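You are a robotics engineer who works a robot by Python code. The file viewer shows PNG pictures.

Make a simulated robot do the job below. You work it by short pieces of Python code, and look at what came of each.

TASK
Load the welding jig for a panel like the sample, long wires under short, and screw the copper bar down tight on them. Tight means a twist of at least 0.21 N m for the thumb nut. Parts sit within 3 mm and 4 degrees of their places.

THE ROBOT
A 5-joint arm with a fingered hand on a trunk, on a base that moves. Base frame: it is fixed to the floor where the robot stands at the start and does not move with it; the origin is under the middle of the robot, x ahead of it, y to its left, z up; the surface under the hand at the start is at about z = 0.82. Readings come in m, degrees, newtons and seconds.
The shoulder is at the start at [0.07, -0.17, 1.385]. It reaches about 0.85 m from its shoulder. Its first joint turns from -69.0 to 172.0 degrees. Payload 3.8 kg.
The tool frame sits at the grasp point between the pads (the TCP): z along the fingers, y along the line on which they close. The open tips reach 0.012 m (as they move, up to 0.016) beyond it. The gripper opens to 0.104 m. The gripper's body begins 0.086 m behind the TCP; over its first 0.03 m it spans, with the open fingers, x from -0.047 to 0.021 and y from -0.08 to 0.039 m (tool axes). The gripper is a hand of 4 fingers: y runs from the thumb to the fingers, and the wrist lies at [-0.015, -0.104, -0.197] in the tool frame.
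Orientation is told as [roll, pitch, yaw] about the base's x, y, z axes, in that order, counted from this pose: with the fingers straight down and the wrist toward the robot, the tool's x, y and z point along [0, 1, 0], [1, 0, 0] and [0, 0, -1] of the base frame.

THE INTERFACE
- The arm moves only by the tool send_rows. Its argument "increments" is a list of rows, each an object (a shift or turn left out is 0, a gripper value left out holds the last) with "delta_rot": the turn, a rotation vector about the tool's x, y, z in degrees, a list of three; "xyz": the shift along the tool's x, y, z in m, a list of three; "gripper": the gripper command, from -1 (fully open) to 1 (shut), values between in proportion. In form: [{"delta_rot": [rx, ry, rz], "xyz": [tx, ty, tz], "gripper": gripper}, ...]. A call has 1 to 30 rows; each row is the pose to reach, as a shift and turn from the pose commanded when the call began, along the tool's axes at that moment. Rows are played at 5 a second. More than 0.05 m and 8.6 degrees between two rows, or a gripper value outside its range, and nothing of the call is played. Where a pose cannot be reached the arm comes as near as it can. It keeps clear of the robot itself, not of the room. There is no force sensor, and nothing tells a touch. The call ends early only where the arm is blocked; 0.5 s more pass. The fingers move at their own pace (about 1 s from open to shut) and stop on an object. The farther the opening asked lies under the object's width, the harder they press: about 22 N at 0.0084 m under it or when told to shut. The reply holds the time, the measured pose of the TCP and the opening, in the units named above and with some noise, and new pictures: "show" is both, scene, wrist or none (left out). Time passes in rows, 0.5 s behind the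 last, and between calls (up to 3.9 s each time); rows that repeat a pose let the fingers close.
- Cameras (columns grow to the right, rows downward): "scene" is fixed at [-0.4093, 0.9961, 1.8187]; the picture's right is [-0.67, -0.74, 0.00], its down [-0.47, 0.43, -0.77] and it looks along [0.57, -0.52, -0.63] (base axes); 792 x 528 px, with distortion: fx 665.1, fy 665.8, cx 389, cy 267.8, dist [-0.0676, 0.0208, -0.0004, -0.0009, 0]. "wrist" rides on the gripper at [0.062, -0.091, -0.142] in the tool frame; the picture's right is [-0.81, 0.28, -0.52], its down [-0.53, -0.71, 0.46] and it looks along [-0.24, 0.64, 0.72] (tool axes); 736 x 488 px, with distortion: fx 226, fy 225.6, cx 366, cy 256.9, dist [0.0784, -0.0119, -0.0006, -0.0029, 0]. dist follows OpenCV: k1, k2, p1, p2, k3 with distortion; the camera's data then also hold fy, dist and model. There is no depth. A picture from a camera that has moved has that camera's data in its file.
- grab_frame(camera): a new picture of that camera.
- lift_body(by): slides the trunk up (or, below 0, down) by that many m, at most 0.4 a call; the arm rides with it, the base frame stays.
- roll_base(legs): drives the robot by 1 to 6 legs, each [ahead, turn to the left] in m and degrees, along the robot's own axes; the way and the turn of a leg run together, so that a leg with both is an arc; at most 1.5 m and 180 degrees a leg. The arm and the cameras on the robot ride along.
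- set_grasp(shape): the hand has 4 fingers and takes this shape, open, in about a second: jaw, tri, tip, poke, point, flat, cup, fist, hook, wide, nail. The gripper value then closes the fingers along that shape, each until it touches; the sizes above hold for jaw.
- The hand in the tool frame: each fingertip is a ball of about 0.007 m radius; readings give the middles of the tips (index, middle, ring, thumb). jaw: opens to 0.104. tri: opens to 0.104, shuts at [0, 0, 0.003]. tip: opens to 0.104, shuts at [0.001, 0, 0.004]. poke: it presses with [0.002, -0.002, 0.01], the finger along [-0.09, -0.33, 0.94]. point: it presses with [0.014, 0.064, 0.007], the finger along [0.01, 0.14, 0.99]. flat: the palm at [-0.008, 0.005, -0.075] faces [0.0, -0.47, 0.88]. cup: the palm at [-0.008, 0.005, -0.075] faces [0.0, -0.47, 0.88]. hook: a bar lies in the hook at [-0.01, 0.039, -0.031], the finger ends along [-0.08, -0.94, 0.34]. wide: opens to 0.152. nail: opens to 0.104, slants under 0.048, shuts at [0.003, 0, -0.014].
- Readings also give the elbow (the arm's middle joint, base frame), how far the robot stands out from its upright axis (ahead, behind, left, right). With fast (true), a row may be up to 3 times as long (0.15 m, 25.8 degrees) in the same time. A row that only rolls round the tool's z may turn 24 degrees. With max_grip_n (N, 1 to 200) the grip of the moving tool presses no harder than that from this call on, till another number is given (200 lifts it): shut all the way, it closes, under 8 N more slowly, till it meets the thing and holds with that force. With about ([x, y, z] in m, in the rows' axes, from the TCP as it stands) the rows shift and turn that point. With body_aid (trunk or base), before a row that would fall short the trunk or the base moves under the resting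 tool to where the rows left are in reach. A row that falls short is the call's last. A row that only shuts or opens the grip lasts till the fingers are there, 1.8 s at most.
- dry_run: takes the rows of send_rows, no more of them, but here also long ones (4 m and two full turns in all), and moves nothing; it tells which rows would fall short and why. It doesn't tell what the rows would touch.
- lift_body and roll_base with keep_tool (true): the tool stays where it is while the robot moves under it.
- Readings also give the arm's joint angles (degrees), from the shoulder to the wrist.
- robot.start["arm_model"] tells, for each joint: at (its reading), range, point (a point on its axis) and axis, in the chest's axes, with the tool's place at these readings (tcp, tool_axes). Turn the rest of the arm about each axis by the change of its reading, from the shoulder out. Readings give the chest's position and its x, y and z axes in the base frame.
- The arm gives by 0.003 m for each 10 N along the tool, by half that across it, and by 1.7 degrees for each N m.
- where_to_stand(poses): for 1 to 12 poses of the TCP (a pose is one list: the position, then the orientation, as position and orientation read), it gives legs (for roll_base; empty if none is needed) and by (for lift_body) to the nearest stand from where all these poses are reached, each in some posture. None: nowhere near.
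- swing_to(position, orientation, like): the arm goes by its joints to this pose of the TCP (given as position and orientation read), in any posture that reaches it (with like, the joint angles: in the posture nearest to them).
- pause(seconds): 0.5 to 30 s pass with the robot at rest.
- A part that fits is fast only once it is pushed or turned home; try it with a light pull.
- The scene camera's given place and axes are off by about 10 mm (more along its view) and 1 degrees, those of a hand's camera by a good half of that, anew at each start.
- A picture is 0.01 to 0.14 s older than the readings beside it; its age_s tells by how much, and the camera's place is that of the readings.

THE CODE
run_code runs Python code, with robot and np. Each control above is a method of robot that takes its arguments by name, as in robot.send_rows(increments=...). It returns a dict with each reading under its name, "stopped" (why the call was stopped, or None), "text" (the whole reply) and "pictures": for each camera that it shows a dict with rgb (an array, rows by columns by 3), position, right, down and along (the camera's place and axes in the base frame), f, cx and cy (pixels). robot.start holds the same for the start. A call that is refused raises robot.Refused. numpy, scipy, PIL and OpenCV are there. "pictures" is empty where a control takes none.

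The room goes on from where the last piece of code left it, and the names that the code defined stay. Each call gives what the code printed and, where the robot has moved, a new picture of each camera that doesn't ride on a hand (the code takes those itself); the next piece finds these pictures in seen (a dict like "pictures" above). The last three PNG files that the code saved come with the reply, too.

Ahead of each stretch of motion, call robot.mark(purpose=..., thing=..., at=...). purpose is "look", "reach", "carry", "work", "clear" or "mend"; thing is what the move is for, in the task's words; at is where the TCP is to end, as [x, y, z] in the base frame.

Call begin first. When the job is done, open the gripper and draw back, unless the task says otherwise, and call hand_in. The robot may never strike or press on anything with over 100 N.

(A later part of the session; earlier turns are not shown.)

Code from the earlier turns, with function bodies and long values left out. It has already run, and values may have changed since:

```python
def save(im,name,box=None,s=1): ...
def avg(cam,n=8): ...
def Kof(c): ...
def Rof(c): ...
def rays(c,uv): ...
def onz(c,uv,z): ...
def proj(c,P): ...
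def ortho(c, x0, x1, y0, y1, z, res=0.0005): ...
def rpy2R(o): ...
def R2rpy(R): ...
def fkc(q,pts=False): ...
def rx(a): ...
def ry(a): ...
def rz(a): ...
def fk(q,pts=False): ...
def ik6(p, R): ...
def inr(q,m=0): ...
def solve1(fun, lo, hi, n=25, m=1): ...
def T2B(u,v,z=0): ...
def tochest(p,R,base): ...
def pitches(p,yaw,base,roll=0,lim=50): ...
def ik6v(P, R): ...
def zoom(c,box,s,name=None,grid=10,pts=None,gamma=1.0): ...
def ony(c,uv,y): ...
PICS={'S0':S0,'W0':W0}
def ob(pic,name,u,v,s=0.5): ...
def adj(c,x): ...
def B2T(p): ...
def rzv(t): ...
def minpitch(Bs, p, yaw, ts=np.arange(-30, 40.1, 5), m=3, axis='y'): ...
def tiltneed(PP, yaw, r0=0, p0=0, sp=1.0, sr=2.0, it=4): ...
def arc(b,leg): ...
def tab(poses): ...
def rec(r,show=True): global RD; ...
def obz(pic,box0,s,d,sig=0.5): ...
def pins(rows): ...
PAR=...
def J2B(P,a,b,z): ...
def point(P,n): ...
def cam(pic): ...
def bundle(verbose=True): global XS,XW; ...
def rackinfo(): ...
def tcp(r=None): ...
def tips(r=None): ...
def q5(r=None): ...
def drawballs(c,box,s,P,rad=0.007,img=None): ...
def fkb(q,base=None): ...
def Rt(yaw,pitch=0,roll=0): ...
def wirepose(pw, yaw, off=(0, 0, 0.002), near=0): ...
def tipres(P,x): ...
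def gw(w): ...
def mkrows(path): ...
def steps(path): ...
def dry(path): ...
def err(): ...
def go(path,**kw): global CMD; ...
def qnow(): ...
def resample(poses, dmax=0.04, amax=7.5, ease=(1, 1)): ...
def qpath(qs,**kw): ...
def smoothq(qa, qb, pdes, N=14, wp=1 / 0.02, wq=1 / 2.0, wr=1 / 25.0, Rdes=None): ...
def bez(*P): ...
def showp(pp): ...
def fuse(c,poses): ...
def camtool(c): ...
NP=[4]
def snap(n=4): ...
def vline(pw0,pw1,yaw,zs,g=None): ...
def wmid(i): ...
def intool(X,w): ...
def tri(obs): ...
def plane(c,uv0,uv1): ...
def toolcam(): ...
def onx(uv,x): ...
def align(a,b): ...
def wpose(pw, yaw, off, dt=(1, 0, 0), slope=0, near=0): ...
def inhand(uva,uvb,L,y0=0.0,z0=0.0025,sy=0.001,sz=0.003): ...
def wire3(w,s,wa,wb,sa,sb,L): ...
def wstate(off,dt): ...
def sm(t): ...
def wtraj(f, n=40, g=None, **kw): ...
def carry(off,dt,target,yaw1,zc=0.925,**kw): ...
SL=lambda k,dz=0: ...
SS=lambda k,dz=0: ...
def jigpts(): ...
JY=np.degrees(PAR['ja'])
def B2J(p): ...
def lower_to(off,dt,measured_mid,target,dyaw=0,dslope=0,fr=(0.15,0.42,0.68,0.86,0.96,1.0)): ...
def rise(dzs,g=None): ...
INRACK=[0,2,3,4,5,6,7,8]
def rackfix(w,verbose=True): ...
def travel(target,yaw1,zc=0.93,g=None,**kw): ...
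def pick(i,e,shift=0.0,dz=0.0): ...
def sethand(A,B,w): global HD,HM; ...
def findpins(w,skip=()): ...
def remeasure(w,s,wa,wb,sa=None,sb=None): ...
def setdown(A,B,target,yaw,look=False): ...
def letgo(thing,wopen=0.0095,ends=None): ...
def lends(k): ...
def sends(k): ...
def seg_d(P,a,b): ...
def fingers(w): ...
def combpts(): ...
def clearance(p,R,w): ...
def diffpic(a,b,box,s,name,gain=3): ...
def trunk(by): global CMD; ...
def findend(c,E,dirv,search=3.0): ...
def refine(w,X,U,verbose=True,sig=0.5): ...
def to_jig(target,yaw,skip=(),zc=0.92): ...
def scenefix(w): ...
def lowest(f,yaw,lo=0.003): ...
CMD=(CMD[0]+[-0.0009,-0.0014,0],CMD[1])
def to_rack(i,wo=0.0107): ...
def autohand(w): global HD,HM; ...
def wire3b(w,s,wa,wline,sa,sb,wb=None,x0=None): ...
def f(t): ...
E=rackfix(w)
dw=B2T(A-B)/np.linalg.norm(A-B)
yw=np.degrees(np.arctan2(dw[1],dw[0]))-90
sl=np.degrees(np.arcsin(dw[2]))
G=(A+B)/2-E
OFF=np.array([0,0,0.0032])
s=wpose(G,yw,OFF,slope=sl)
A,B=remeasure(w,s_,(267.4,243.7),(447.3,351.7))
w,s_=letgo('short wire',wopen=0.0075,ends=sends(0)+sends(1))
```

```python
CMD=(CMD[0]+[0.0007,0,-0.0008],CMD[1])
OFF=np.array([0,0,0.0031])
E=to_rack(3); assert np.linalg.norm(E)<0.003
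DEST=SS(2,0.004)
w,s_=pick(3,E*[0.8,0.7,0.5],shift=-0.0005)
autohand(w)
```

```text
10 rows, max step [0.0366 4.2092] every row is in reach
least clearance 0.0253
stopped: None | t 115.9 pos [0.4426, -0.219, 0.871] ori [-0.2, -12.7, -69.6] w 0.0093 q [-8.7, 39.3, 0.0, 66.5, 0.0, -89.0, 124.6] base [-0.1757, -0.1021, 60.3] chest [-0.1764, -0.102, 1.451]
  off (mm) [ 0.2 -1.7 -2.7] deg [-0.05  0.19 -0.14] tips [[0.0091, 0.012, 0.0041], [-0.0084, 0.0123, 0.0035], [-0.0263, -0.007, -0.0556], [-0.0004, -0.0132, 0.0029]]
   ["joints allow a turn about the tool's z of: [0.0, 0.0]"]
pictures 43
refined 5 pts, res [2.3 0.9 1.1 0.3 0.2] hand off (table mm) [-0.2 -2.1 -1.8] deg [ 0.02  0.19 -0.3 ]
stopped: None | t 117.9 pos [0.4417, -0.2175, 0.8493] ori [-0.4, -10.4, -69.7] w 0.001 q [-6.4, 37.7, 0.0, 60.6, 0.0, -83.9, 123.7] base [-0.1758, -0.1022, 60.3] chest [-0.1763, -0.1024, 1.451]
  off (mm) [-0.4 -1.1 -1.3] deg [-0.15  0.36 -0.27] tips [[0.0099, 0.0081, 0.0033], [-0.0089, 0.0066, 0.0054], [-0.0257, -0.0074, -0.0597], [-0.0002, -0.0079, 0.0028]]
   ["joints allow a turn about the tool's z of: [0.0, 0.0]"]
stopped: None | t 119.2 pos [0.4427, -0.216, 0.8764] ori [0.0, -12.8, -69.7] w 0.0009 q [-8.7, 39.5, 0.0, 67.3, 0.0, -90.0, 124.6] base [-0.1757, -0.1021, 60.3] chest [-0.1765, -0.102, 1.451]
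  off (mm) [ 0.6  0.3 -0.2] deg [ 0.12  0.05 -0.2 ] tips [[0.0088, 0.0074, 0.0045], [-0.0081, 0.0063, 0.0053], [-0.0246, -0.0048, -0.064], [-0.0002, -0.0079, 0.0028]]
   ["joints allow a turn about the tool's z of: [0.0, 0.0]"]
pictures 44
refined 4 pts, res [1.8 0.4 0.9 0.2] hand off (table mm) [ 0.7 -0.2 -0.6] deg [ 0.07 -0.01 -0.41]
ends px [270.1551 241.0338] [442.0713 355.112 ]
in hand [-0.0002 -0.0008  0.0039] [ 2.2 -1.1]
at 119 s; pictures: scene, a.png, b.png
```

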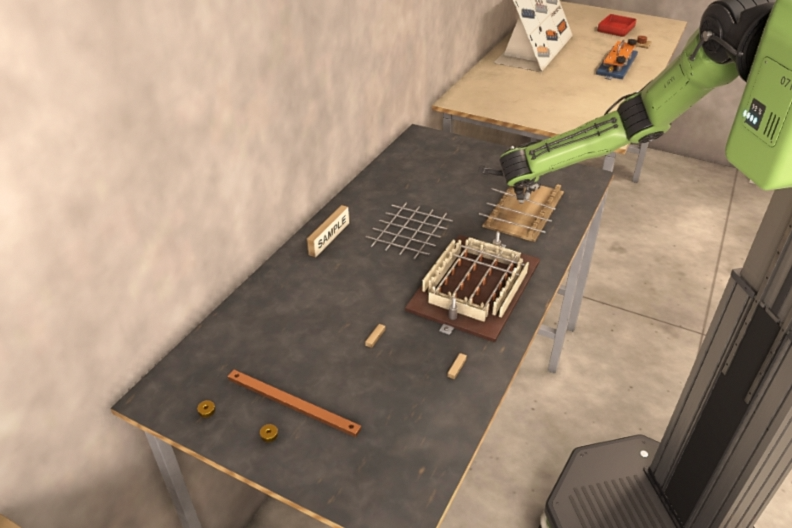

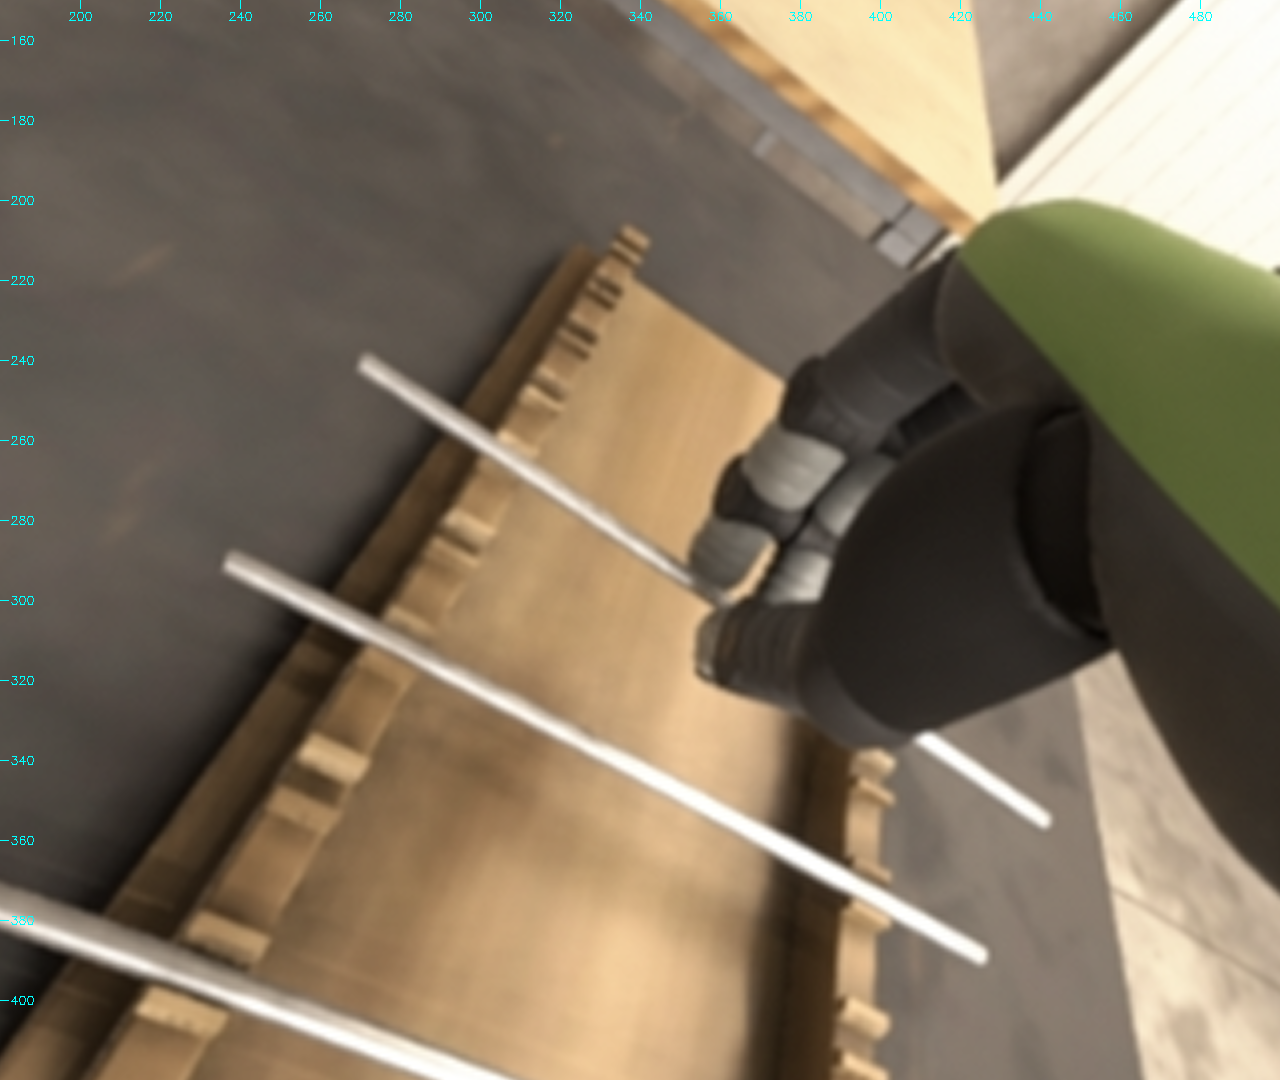

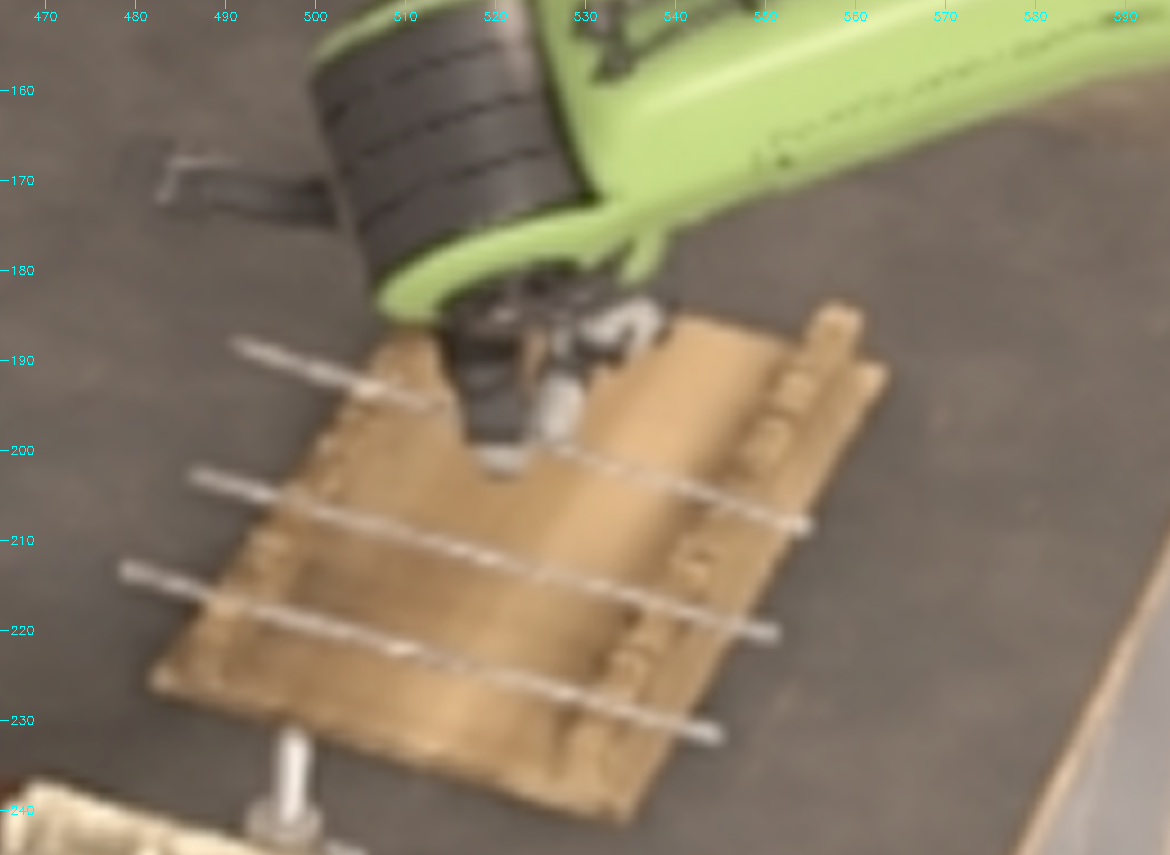

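```python
for _ in range(2): A,B=remeasure(w,s_,(270.2,241),(442.1,355.1),(490.8,188.1),(555.2,208.6))
w,s_=to_jig(SS(2,0.03),JY-90,zc=0.92); scenefix(w)
```

```text
ends (jig) [ 0.0889 -0.3191  0.8745] [-0.0861 -0.3131  0.8691] in hand [-0.0003 -0.0008  0.004 ] [ 2.1 -1.3]
ends (jig) [ 0.0889 -0.319   0.8745] [-0.0862 -0.3132  0.8691] in hand [-0.0003 -0.0008  0.004 ] [ 2.1 -1.3]
14 rows, max step [0.0277 3.0186] every row is in reach
least clearance 0.0275
stopped: None | t 122.4 pos [0.3325, 0.0783, 0.8875] ori [-0.9, 14.5, -67.8] w 0.0 q [9.2, 18.6, 0.0, 79.3, 0.0, -102.2, 122.2] base [-0.1758, -0.1022, 60.3] chest [-0.1764, -0.1021, 1.451]
  off (mm) [-0.3  0.2 -2.8] deg [-0.02  0.1  -0.19] tips [[0.0087, 0.0066, 0.0047], [-0.0081, 0.0063, 0.0053], [-0.0246, -0.0048, -0.064], [-0.0002, -0.0079, 0.0028]]
   ["joints allow a turn about the tool's z of: [0.0, 0.0]"]
pictures 45
ends (jig) [ 0.0881 -0.0005  0.8831] [-0.0869  0.0001  0.8837] px [270.4 241.2 441.9 354.9] [441.1 252.5 514.  275.4]
refined 5 pts, res [0.5 0.2 0.5 0.6 0.9] hand off (table mm) [ 0.4 -0.6 -3.1] deg [-0.02  0.21 -0.19]
at 122 s; pictures: scene, a.png, b.png
```

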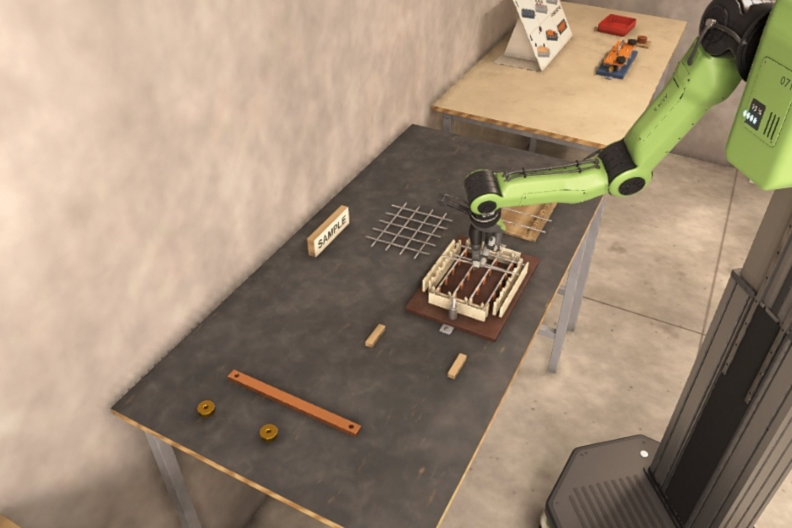

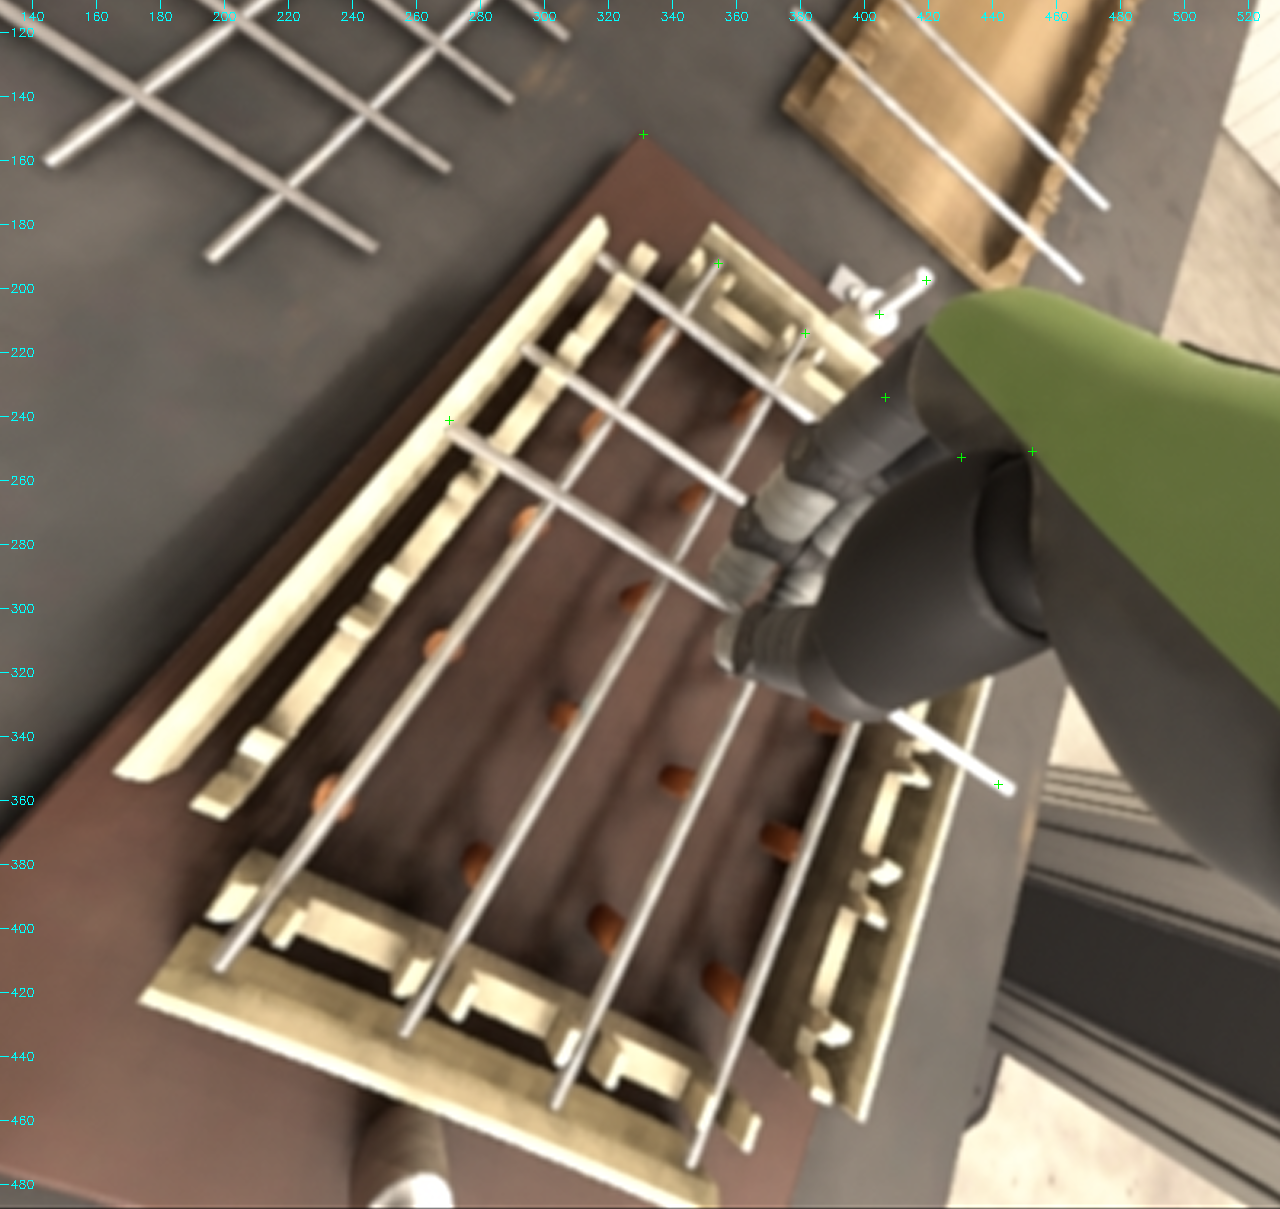

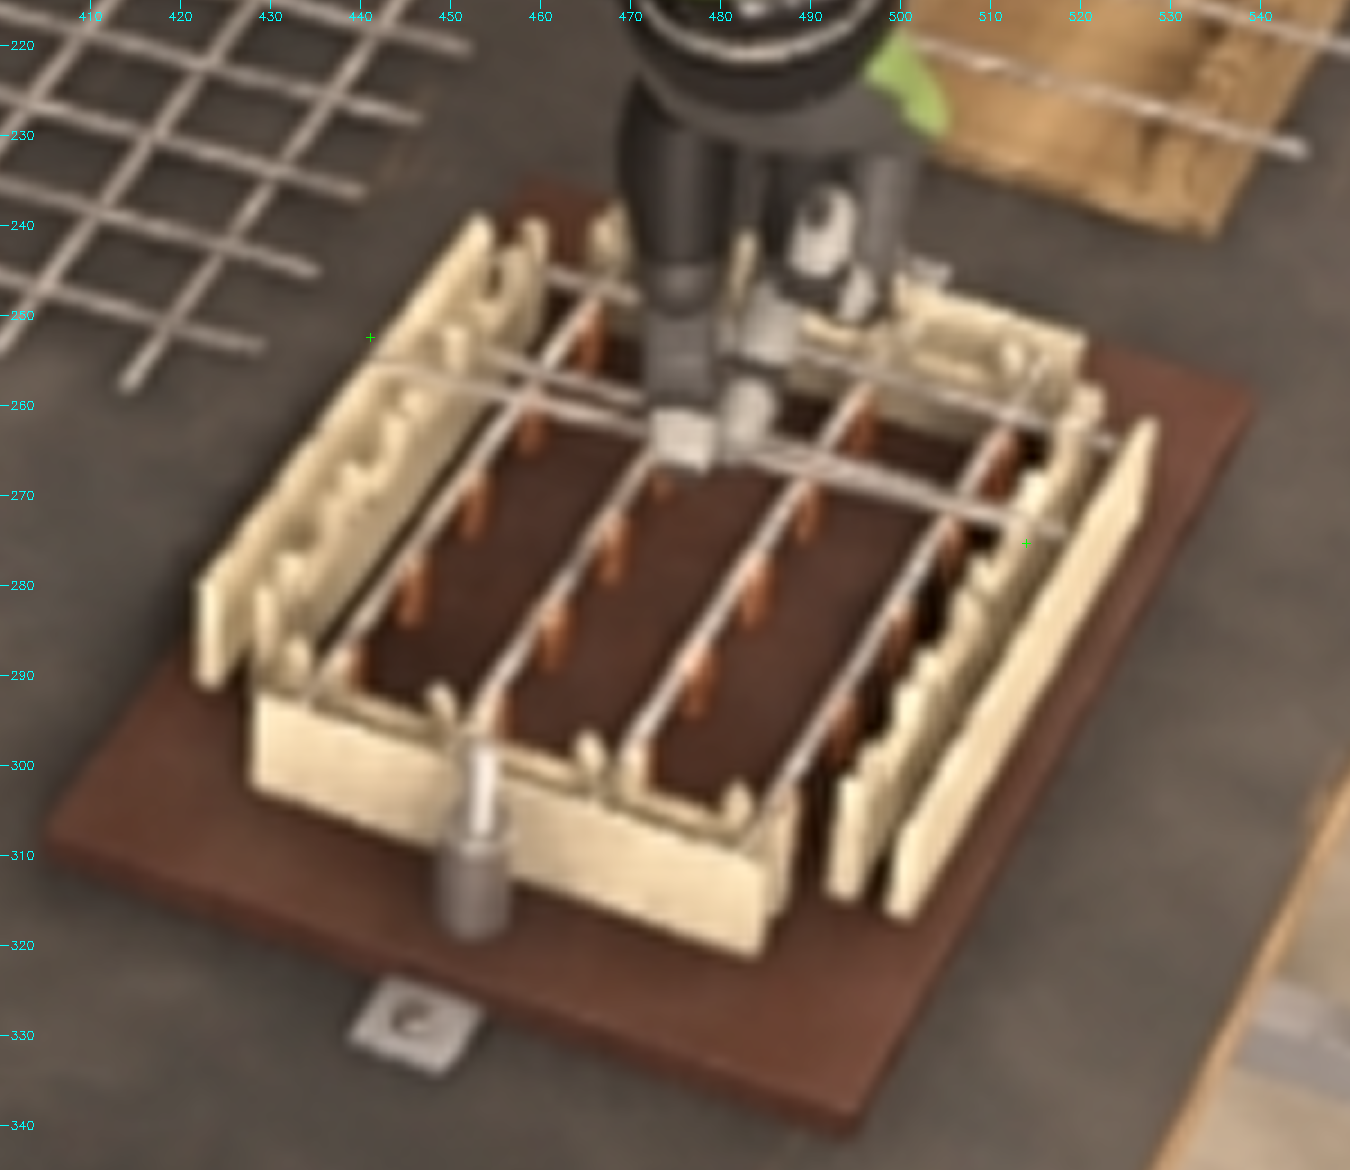

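```python
for _ in range(3): A,B=remeasure(w,s_,(269.3,243.5),(446.7,357.5),(440.7,254.6))
print(proj(cam(s_),[A,B]))
setdown(A,B,SS(2,0.004),JY-90,look=True)
print(proj(cam(f'W{NP[0]-1}'),np.array(sends(2))+[0,0,0.004]))
```

```text
ends (jig) [ 0.0879 -0.0003  0.8783] [-0.0871  0.0008  0.8891] in hand [-0.0003 -0.0017  0.004 ] [3.1 1.8]
ends (jig) [ 0.0882 -0.0009  0.8769] [-0.0865  0.0011  0.8904] in hand [ 0.0002 -0.0016  0.004 ] [3.6 2.6]
ends (jig) [ 0.0883 -0.0011  0.8764] [-0.0862  0.0012  0.8908] in hand [ 0.0004 -0.0015  0.0041] [3.8 2.9]
[[440.9973 254.6567]
 [513.9436 273.0641]]
dyaw 0.76 dslope 4.7
stopped: None | t 123.9 pos [0.3311, 0.0785, 0.8659] ori [4.0, 17.5, -65.7] w 0.0015 q [5.4, 18.3, 0.0, 79.8, 0.0, -93.6, 124.6] base [-0.1757, -0.1022, 60.3] chest [-0.1766, -0.102, 1.451]
  off (mm) [-0.6  1.1 -1.2] deg [-0.07  0.26 -0.07] tips [[0.0083, 0.0079, 0.0035], [-0.0081, 0.007, 0.0046], [-0.0246, -0.0048, -0.064], [-0.0002, -0.0079, 0.0028]]
   ["joints allow a turn about the tool's z of: [0.0, 0.0]"]
pictures 46
[[270.3374 242.2643]
 [445.0666 355.1951]]
at 124 s; pictures: scene, a.png, b.png
```

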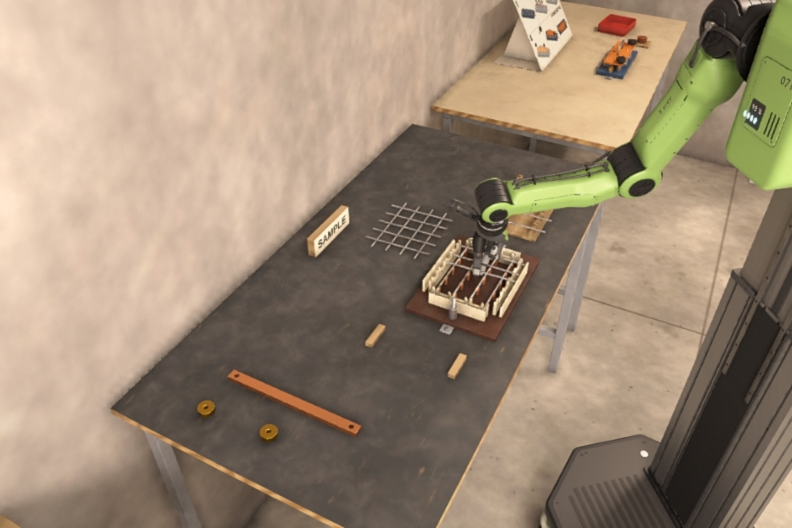

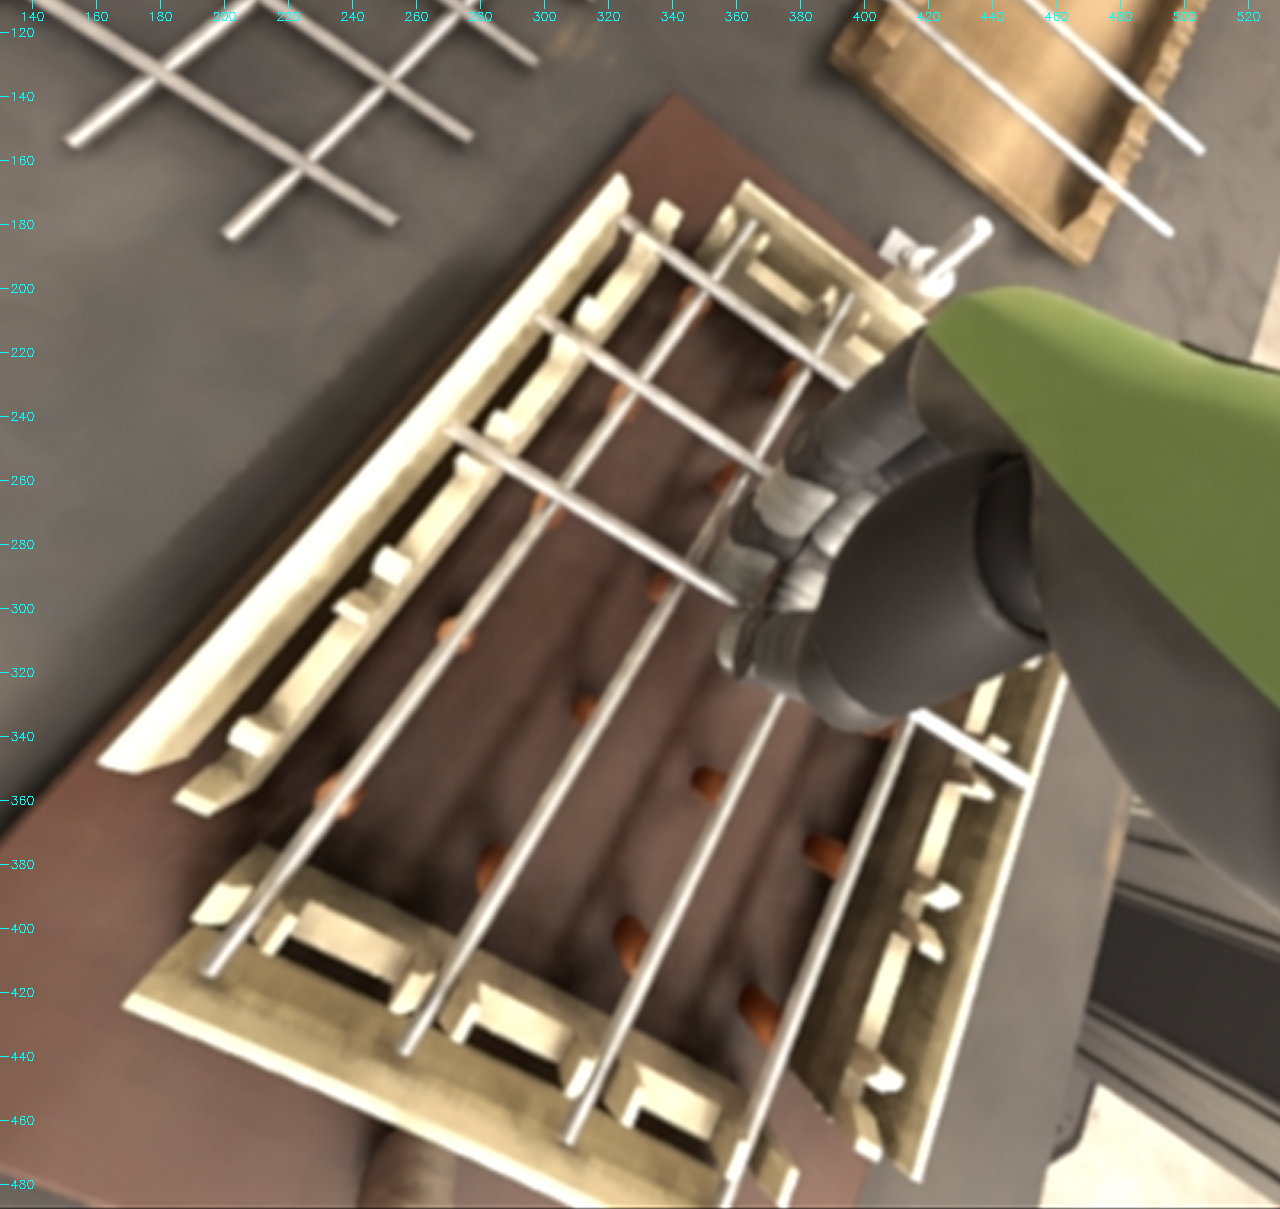

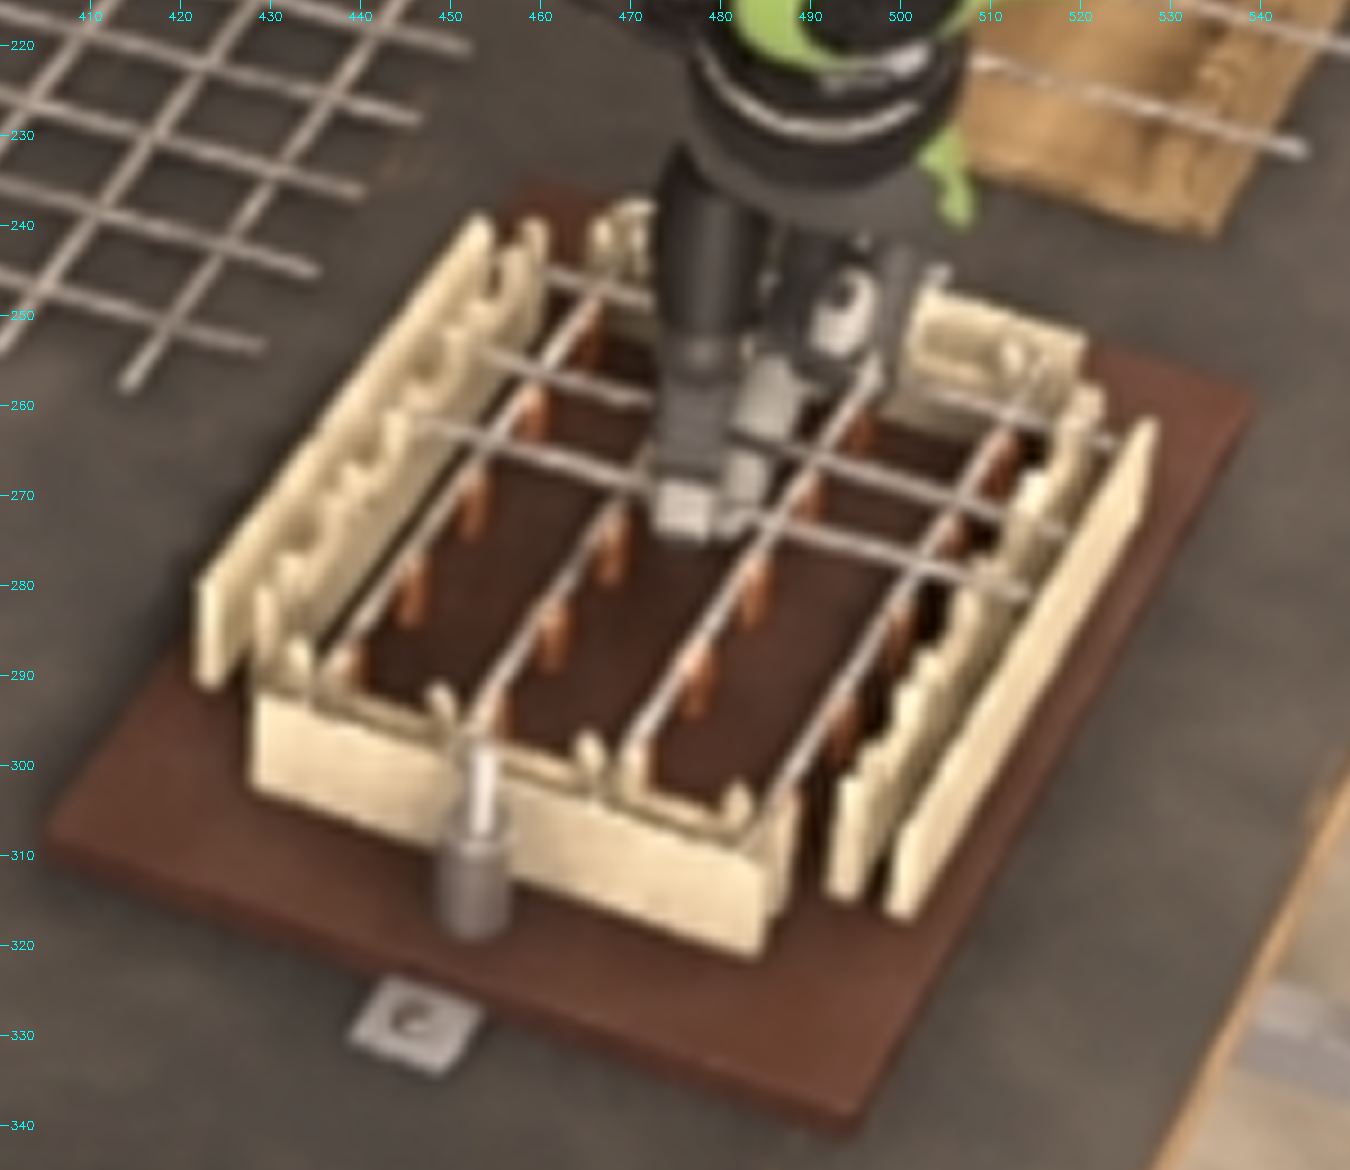

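```python
w,s_='W46','S46'; scenefix(w)
for _ in range(3): A,B=remeasure(w,s_,(269,243.7),(451.3,355),None,(514,281))
print(proj(cam(s_),[A,B]))
P=[J2B(PAR,-0.0755,e*0.0055,0.8703) for e in (1,-1)]
zoom(dict(rgb=avg('wrist',8)['rgb']),(405,320,475,390),14,'a.png',10,proj(cam(w),P))
```

```text
refined 5 pts, res [0.8 0.4 0.7 0.8 0.9] hand off (table mm) [-0.1  0.4 -1.3] deg [ 0.01  0.3  -0.06]
ends (jig) [0.0869 0.0015 0.8622] [-0.0882 -0.0019  0.8665] in hand [ 0.0003 -0.0009  0.0019] [3.2 4.4]
ends (jig) [0.0869 0.0014 0.8621] [-0.0881 -0.0019  0.8668] in hand [ 0.0004 -0.0009  0.0018] [3.3 4.5]
ends (jig) [0.0869 0.0014 0.862 ] [-0.0881 -0.0019  0.8668] in hand [ 0.0004 -0.0009  0.0018] [3.3 4.6]
[[440.8124 260.3528]
 [514.0164 280.8656]]
at 124 s; pictures: a.png
```

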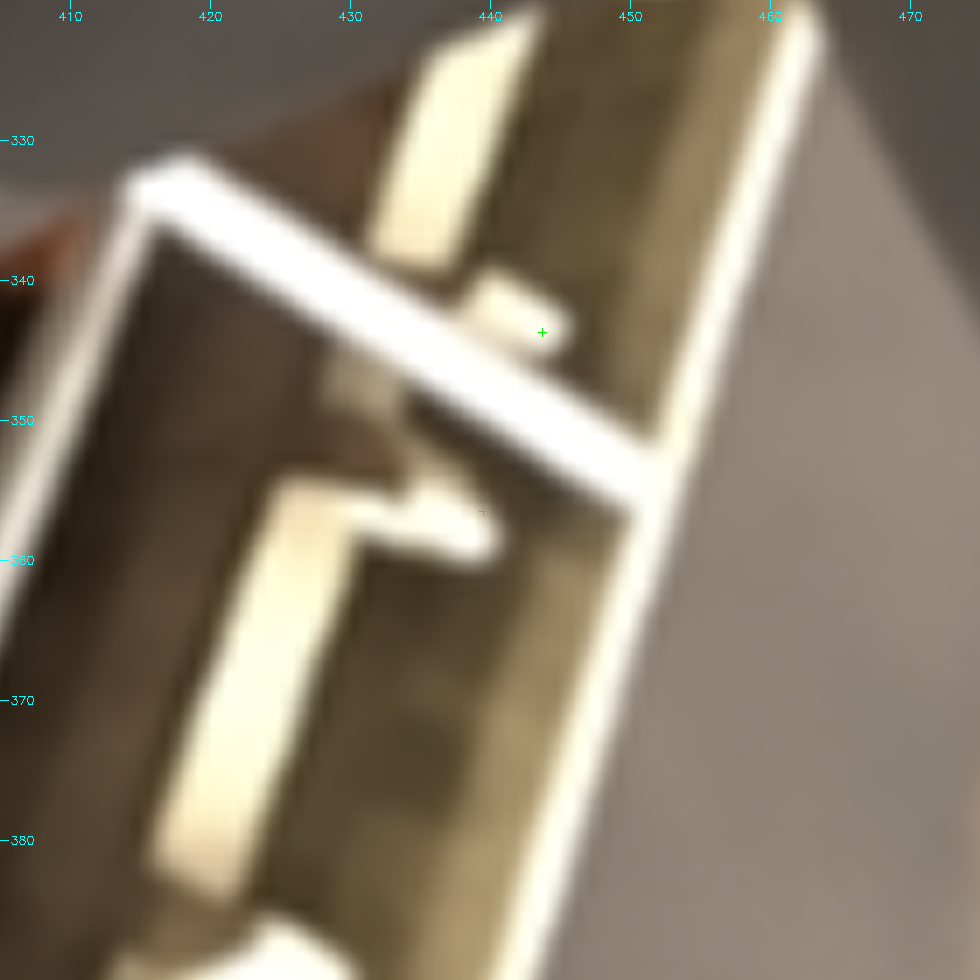

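```python
w,s_=letgo('short wire',wopen=0.0075,ends=sends(0)+sends(1)+sends(2))
```

```text
stopped: None | t 125.8 pos [0.3327, 0.0782, 0.8973] ori [4.1, 16.3, -65.6] w 0.0074 q [5.3, 19.3, 0.0, 85.9, 0.0, -100.1, 124.3] base [-0.1758, -0.1022, 60.3] chest [-0.1765, -0.102, 1.451]
  off (mm) [ 1.   0.8 -1.8] deg [-0.04  0.15  0.08] tips [[0.0083, 0.011, 0.0038], [-0.0087, 0.0112, 0.0043], [-0.0243, -0.0078, -0.0563], [-0.0011, -0.0115, 0.0023]]
   ["joints allow a turn about the tool's z of: [0.0, 0.0]"]
pictures 47
at 126 s; pictures: scene, a.png, b.png
```

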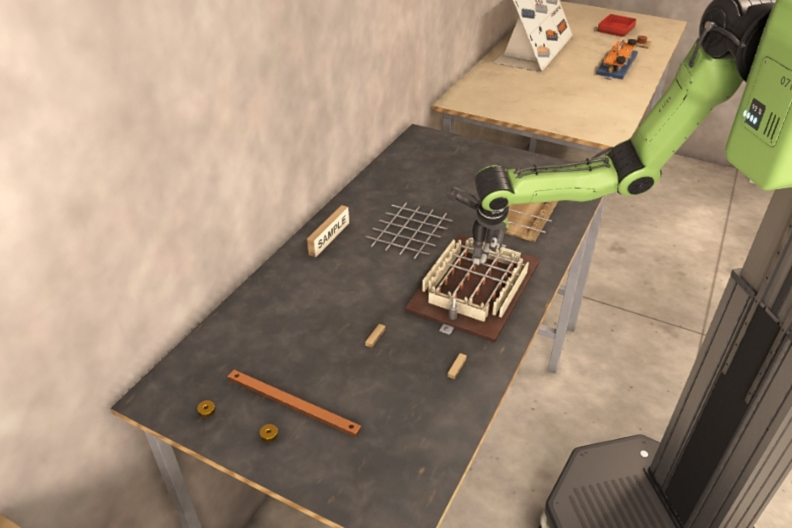

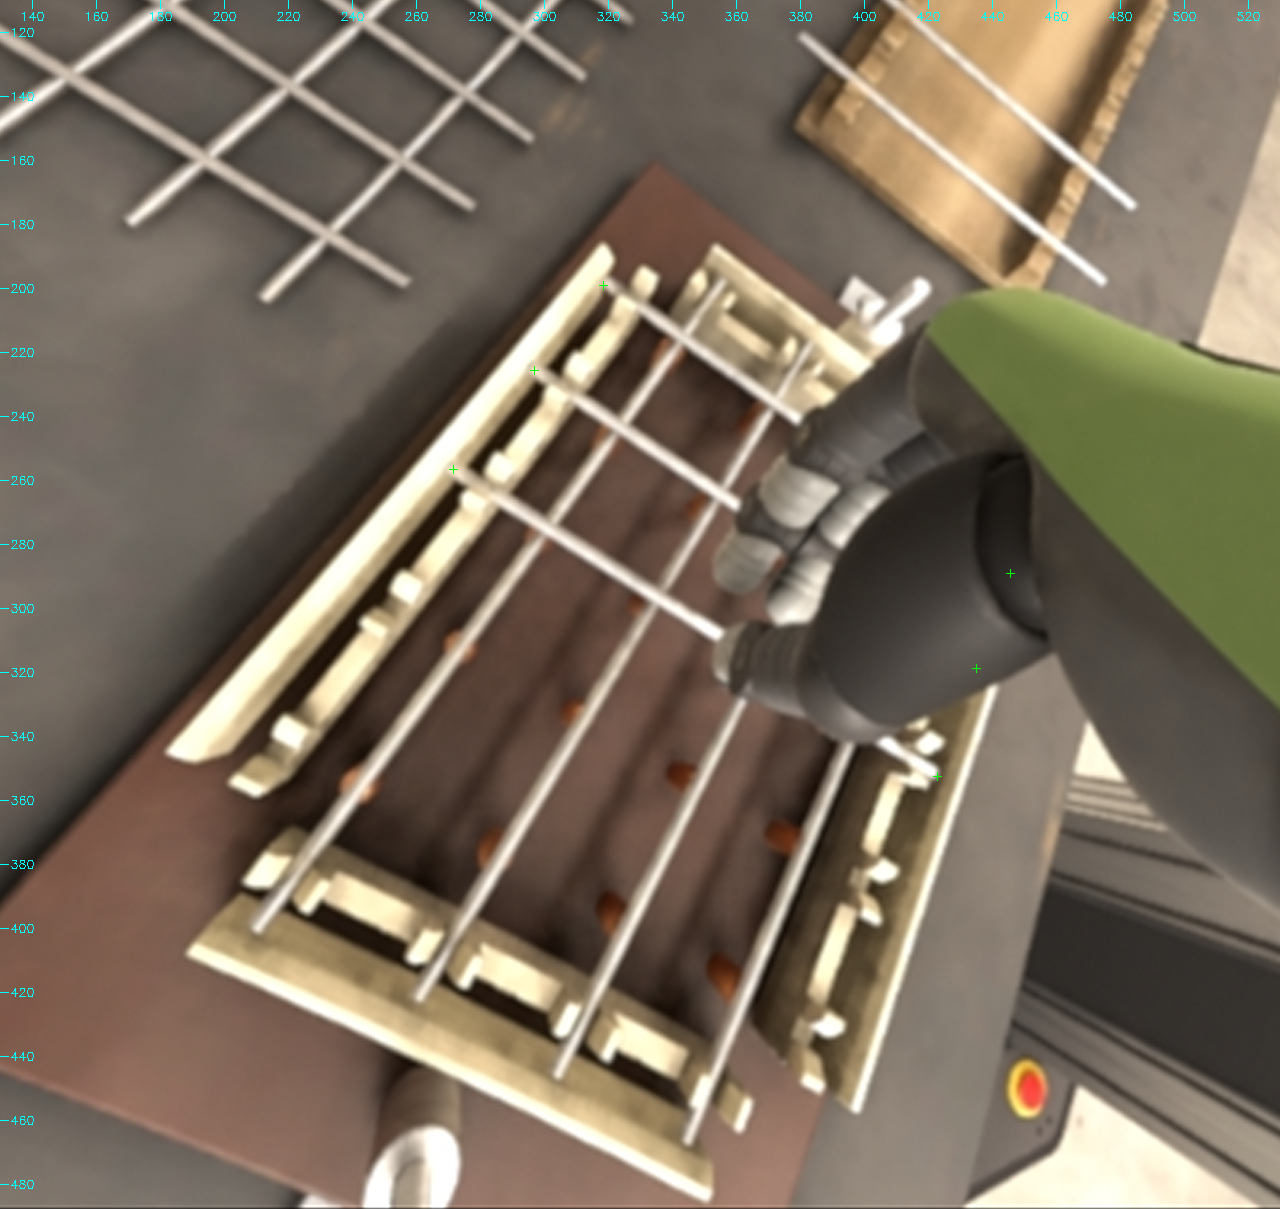

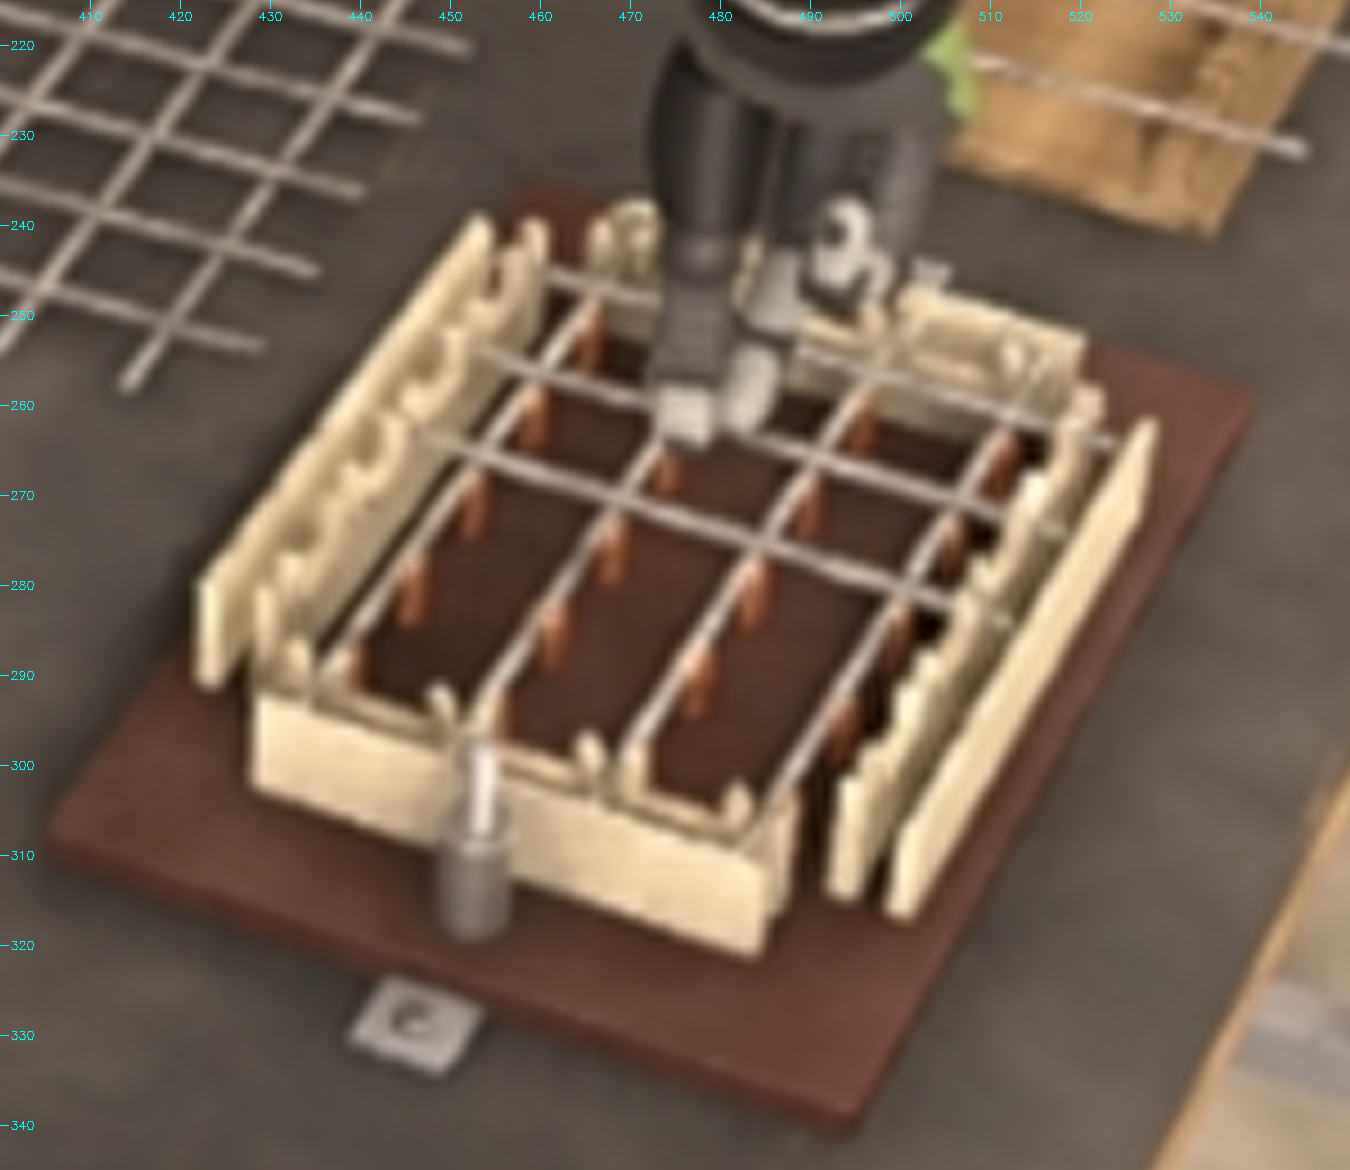

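```python
CMD=(CMD[0]+[0,0,-0.0012],CMD[1])
OFF=np.array([0,0,0.0028])
E=to_rack(2); assert np.linalg.norm(E)<0.003
DEST=SS(3,0.004)
w,s_=pick(2,E*[0.8,0.7,0.5])
autohand(w)
```

```text
10 rows, max step [0.0375 4.4771] every row is in reach
least clearance 0.0265
stopped: None | t 128.3 pos [0.4326, -0.1898, 0.8738] ori [-0.4, -10.6, -69.3] w 0.0111 q [-7.4, 37.9, 0.0, 69.3, 0.0, -91.8, 124.0] base [-0.1757, -0.1021, 60.3] chest [-0.1764, -0.1019, 1.451]
  off (mm) [-0.2  1.7  0.4] deg [-0.01  0.41  0.13] tips [[0.0079, 0.0113, 0.0045], [-0.009, 0.0128, 0.0045], [-0.0249, -0.0073, -0.0547], [-0.0006, -0.0133, 0.0024]]
   ["joints allow a turn about the tool's z of: [0.0, 0.0]"]
pictures 48
refined 4 pts, res [1.8 0.2 0.4 0.2] hand off (table mm) [0.9 0.5 0.4] deg [ 0.08  0.39 -0.03]
stopped: None | t 130.4 pos [0.433, -0.1917, 0.8507] ori [-0.2, -8.6, -69.7] w 0.0001 q [-5.5, 36.4, 0.0, 63.2, 0.0, -86.2, 123.7] base [-0.1758, -0.1022, 60.3] chest [-0.1764, -0.1028, 1.451]
  off (mm) [0.8 0.5 1.5] deg [-0.11  0.17 -0.23] tips [[0.0099, 0.0049, 0.0044], [-0.0093, 0.0071, 0.0032], [-0.0252, -0.0072, -0.0586], [0.0005, -0.0081, 0.0036]]
   ["joints allow a turn about the tool's z of: [0.0, 0.0]"]
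stopped: None | t 131.8 pos [0.4319, -0.1924, 0.8755] ori [-0.1, -10.9, -69.6] w 0.0001 q [-7.7, 38.0, 0.0, 69.9, 0.0, -92.4, 124.5] base [-0.1757, -0.1021, 60.3] chest [-0.1757, -0.1024, 1.4519]
  off (mm) [-0.3 -0.3  0.3] deg [ 0.01  0.11 -0.12] tips [[0.0097, 0.0064, 0.0035], [-0.0089, 0.0059, 0.0045], [-0.0255, -0.005, -0.064], [-0.001, -0.0086, 0.0025]]
   ["joints allow a turn about the tool's z of: [0.0, 0.0]"]
pictures 49
refined 2 pts, res [0.8 0.6] hand off (table mm) [ 0.2 -0.2  1. ] deg [-0.04  0.1  -0.33]
ends px [266.809  246.3512] [443.8568 351.2527]
in hand [-0.0004 -0.001   0.0044] [-0.1  0.2]
at 132 s; pictures: scene, a.png, b.png
```

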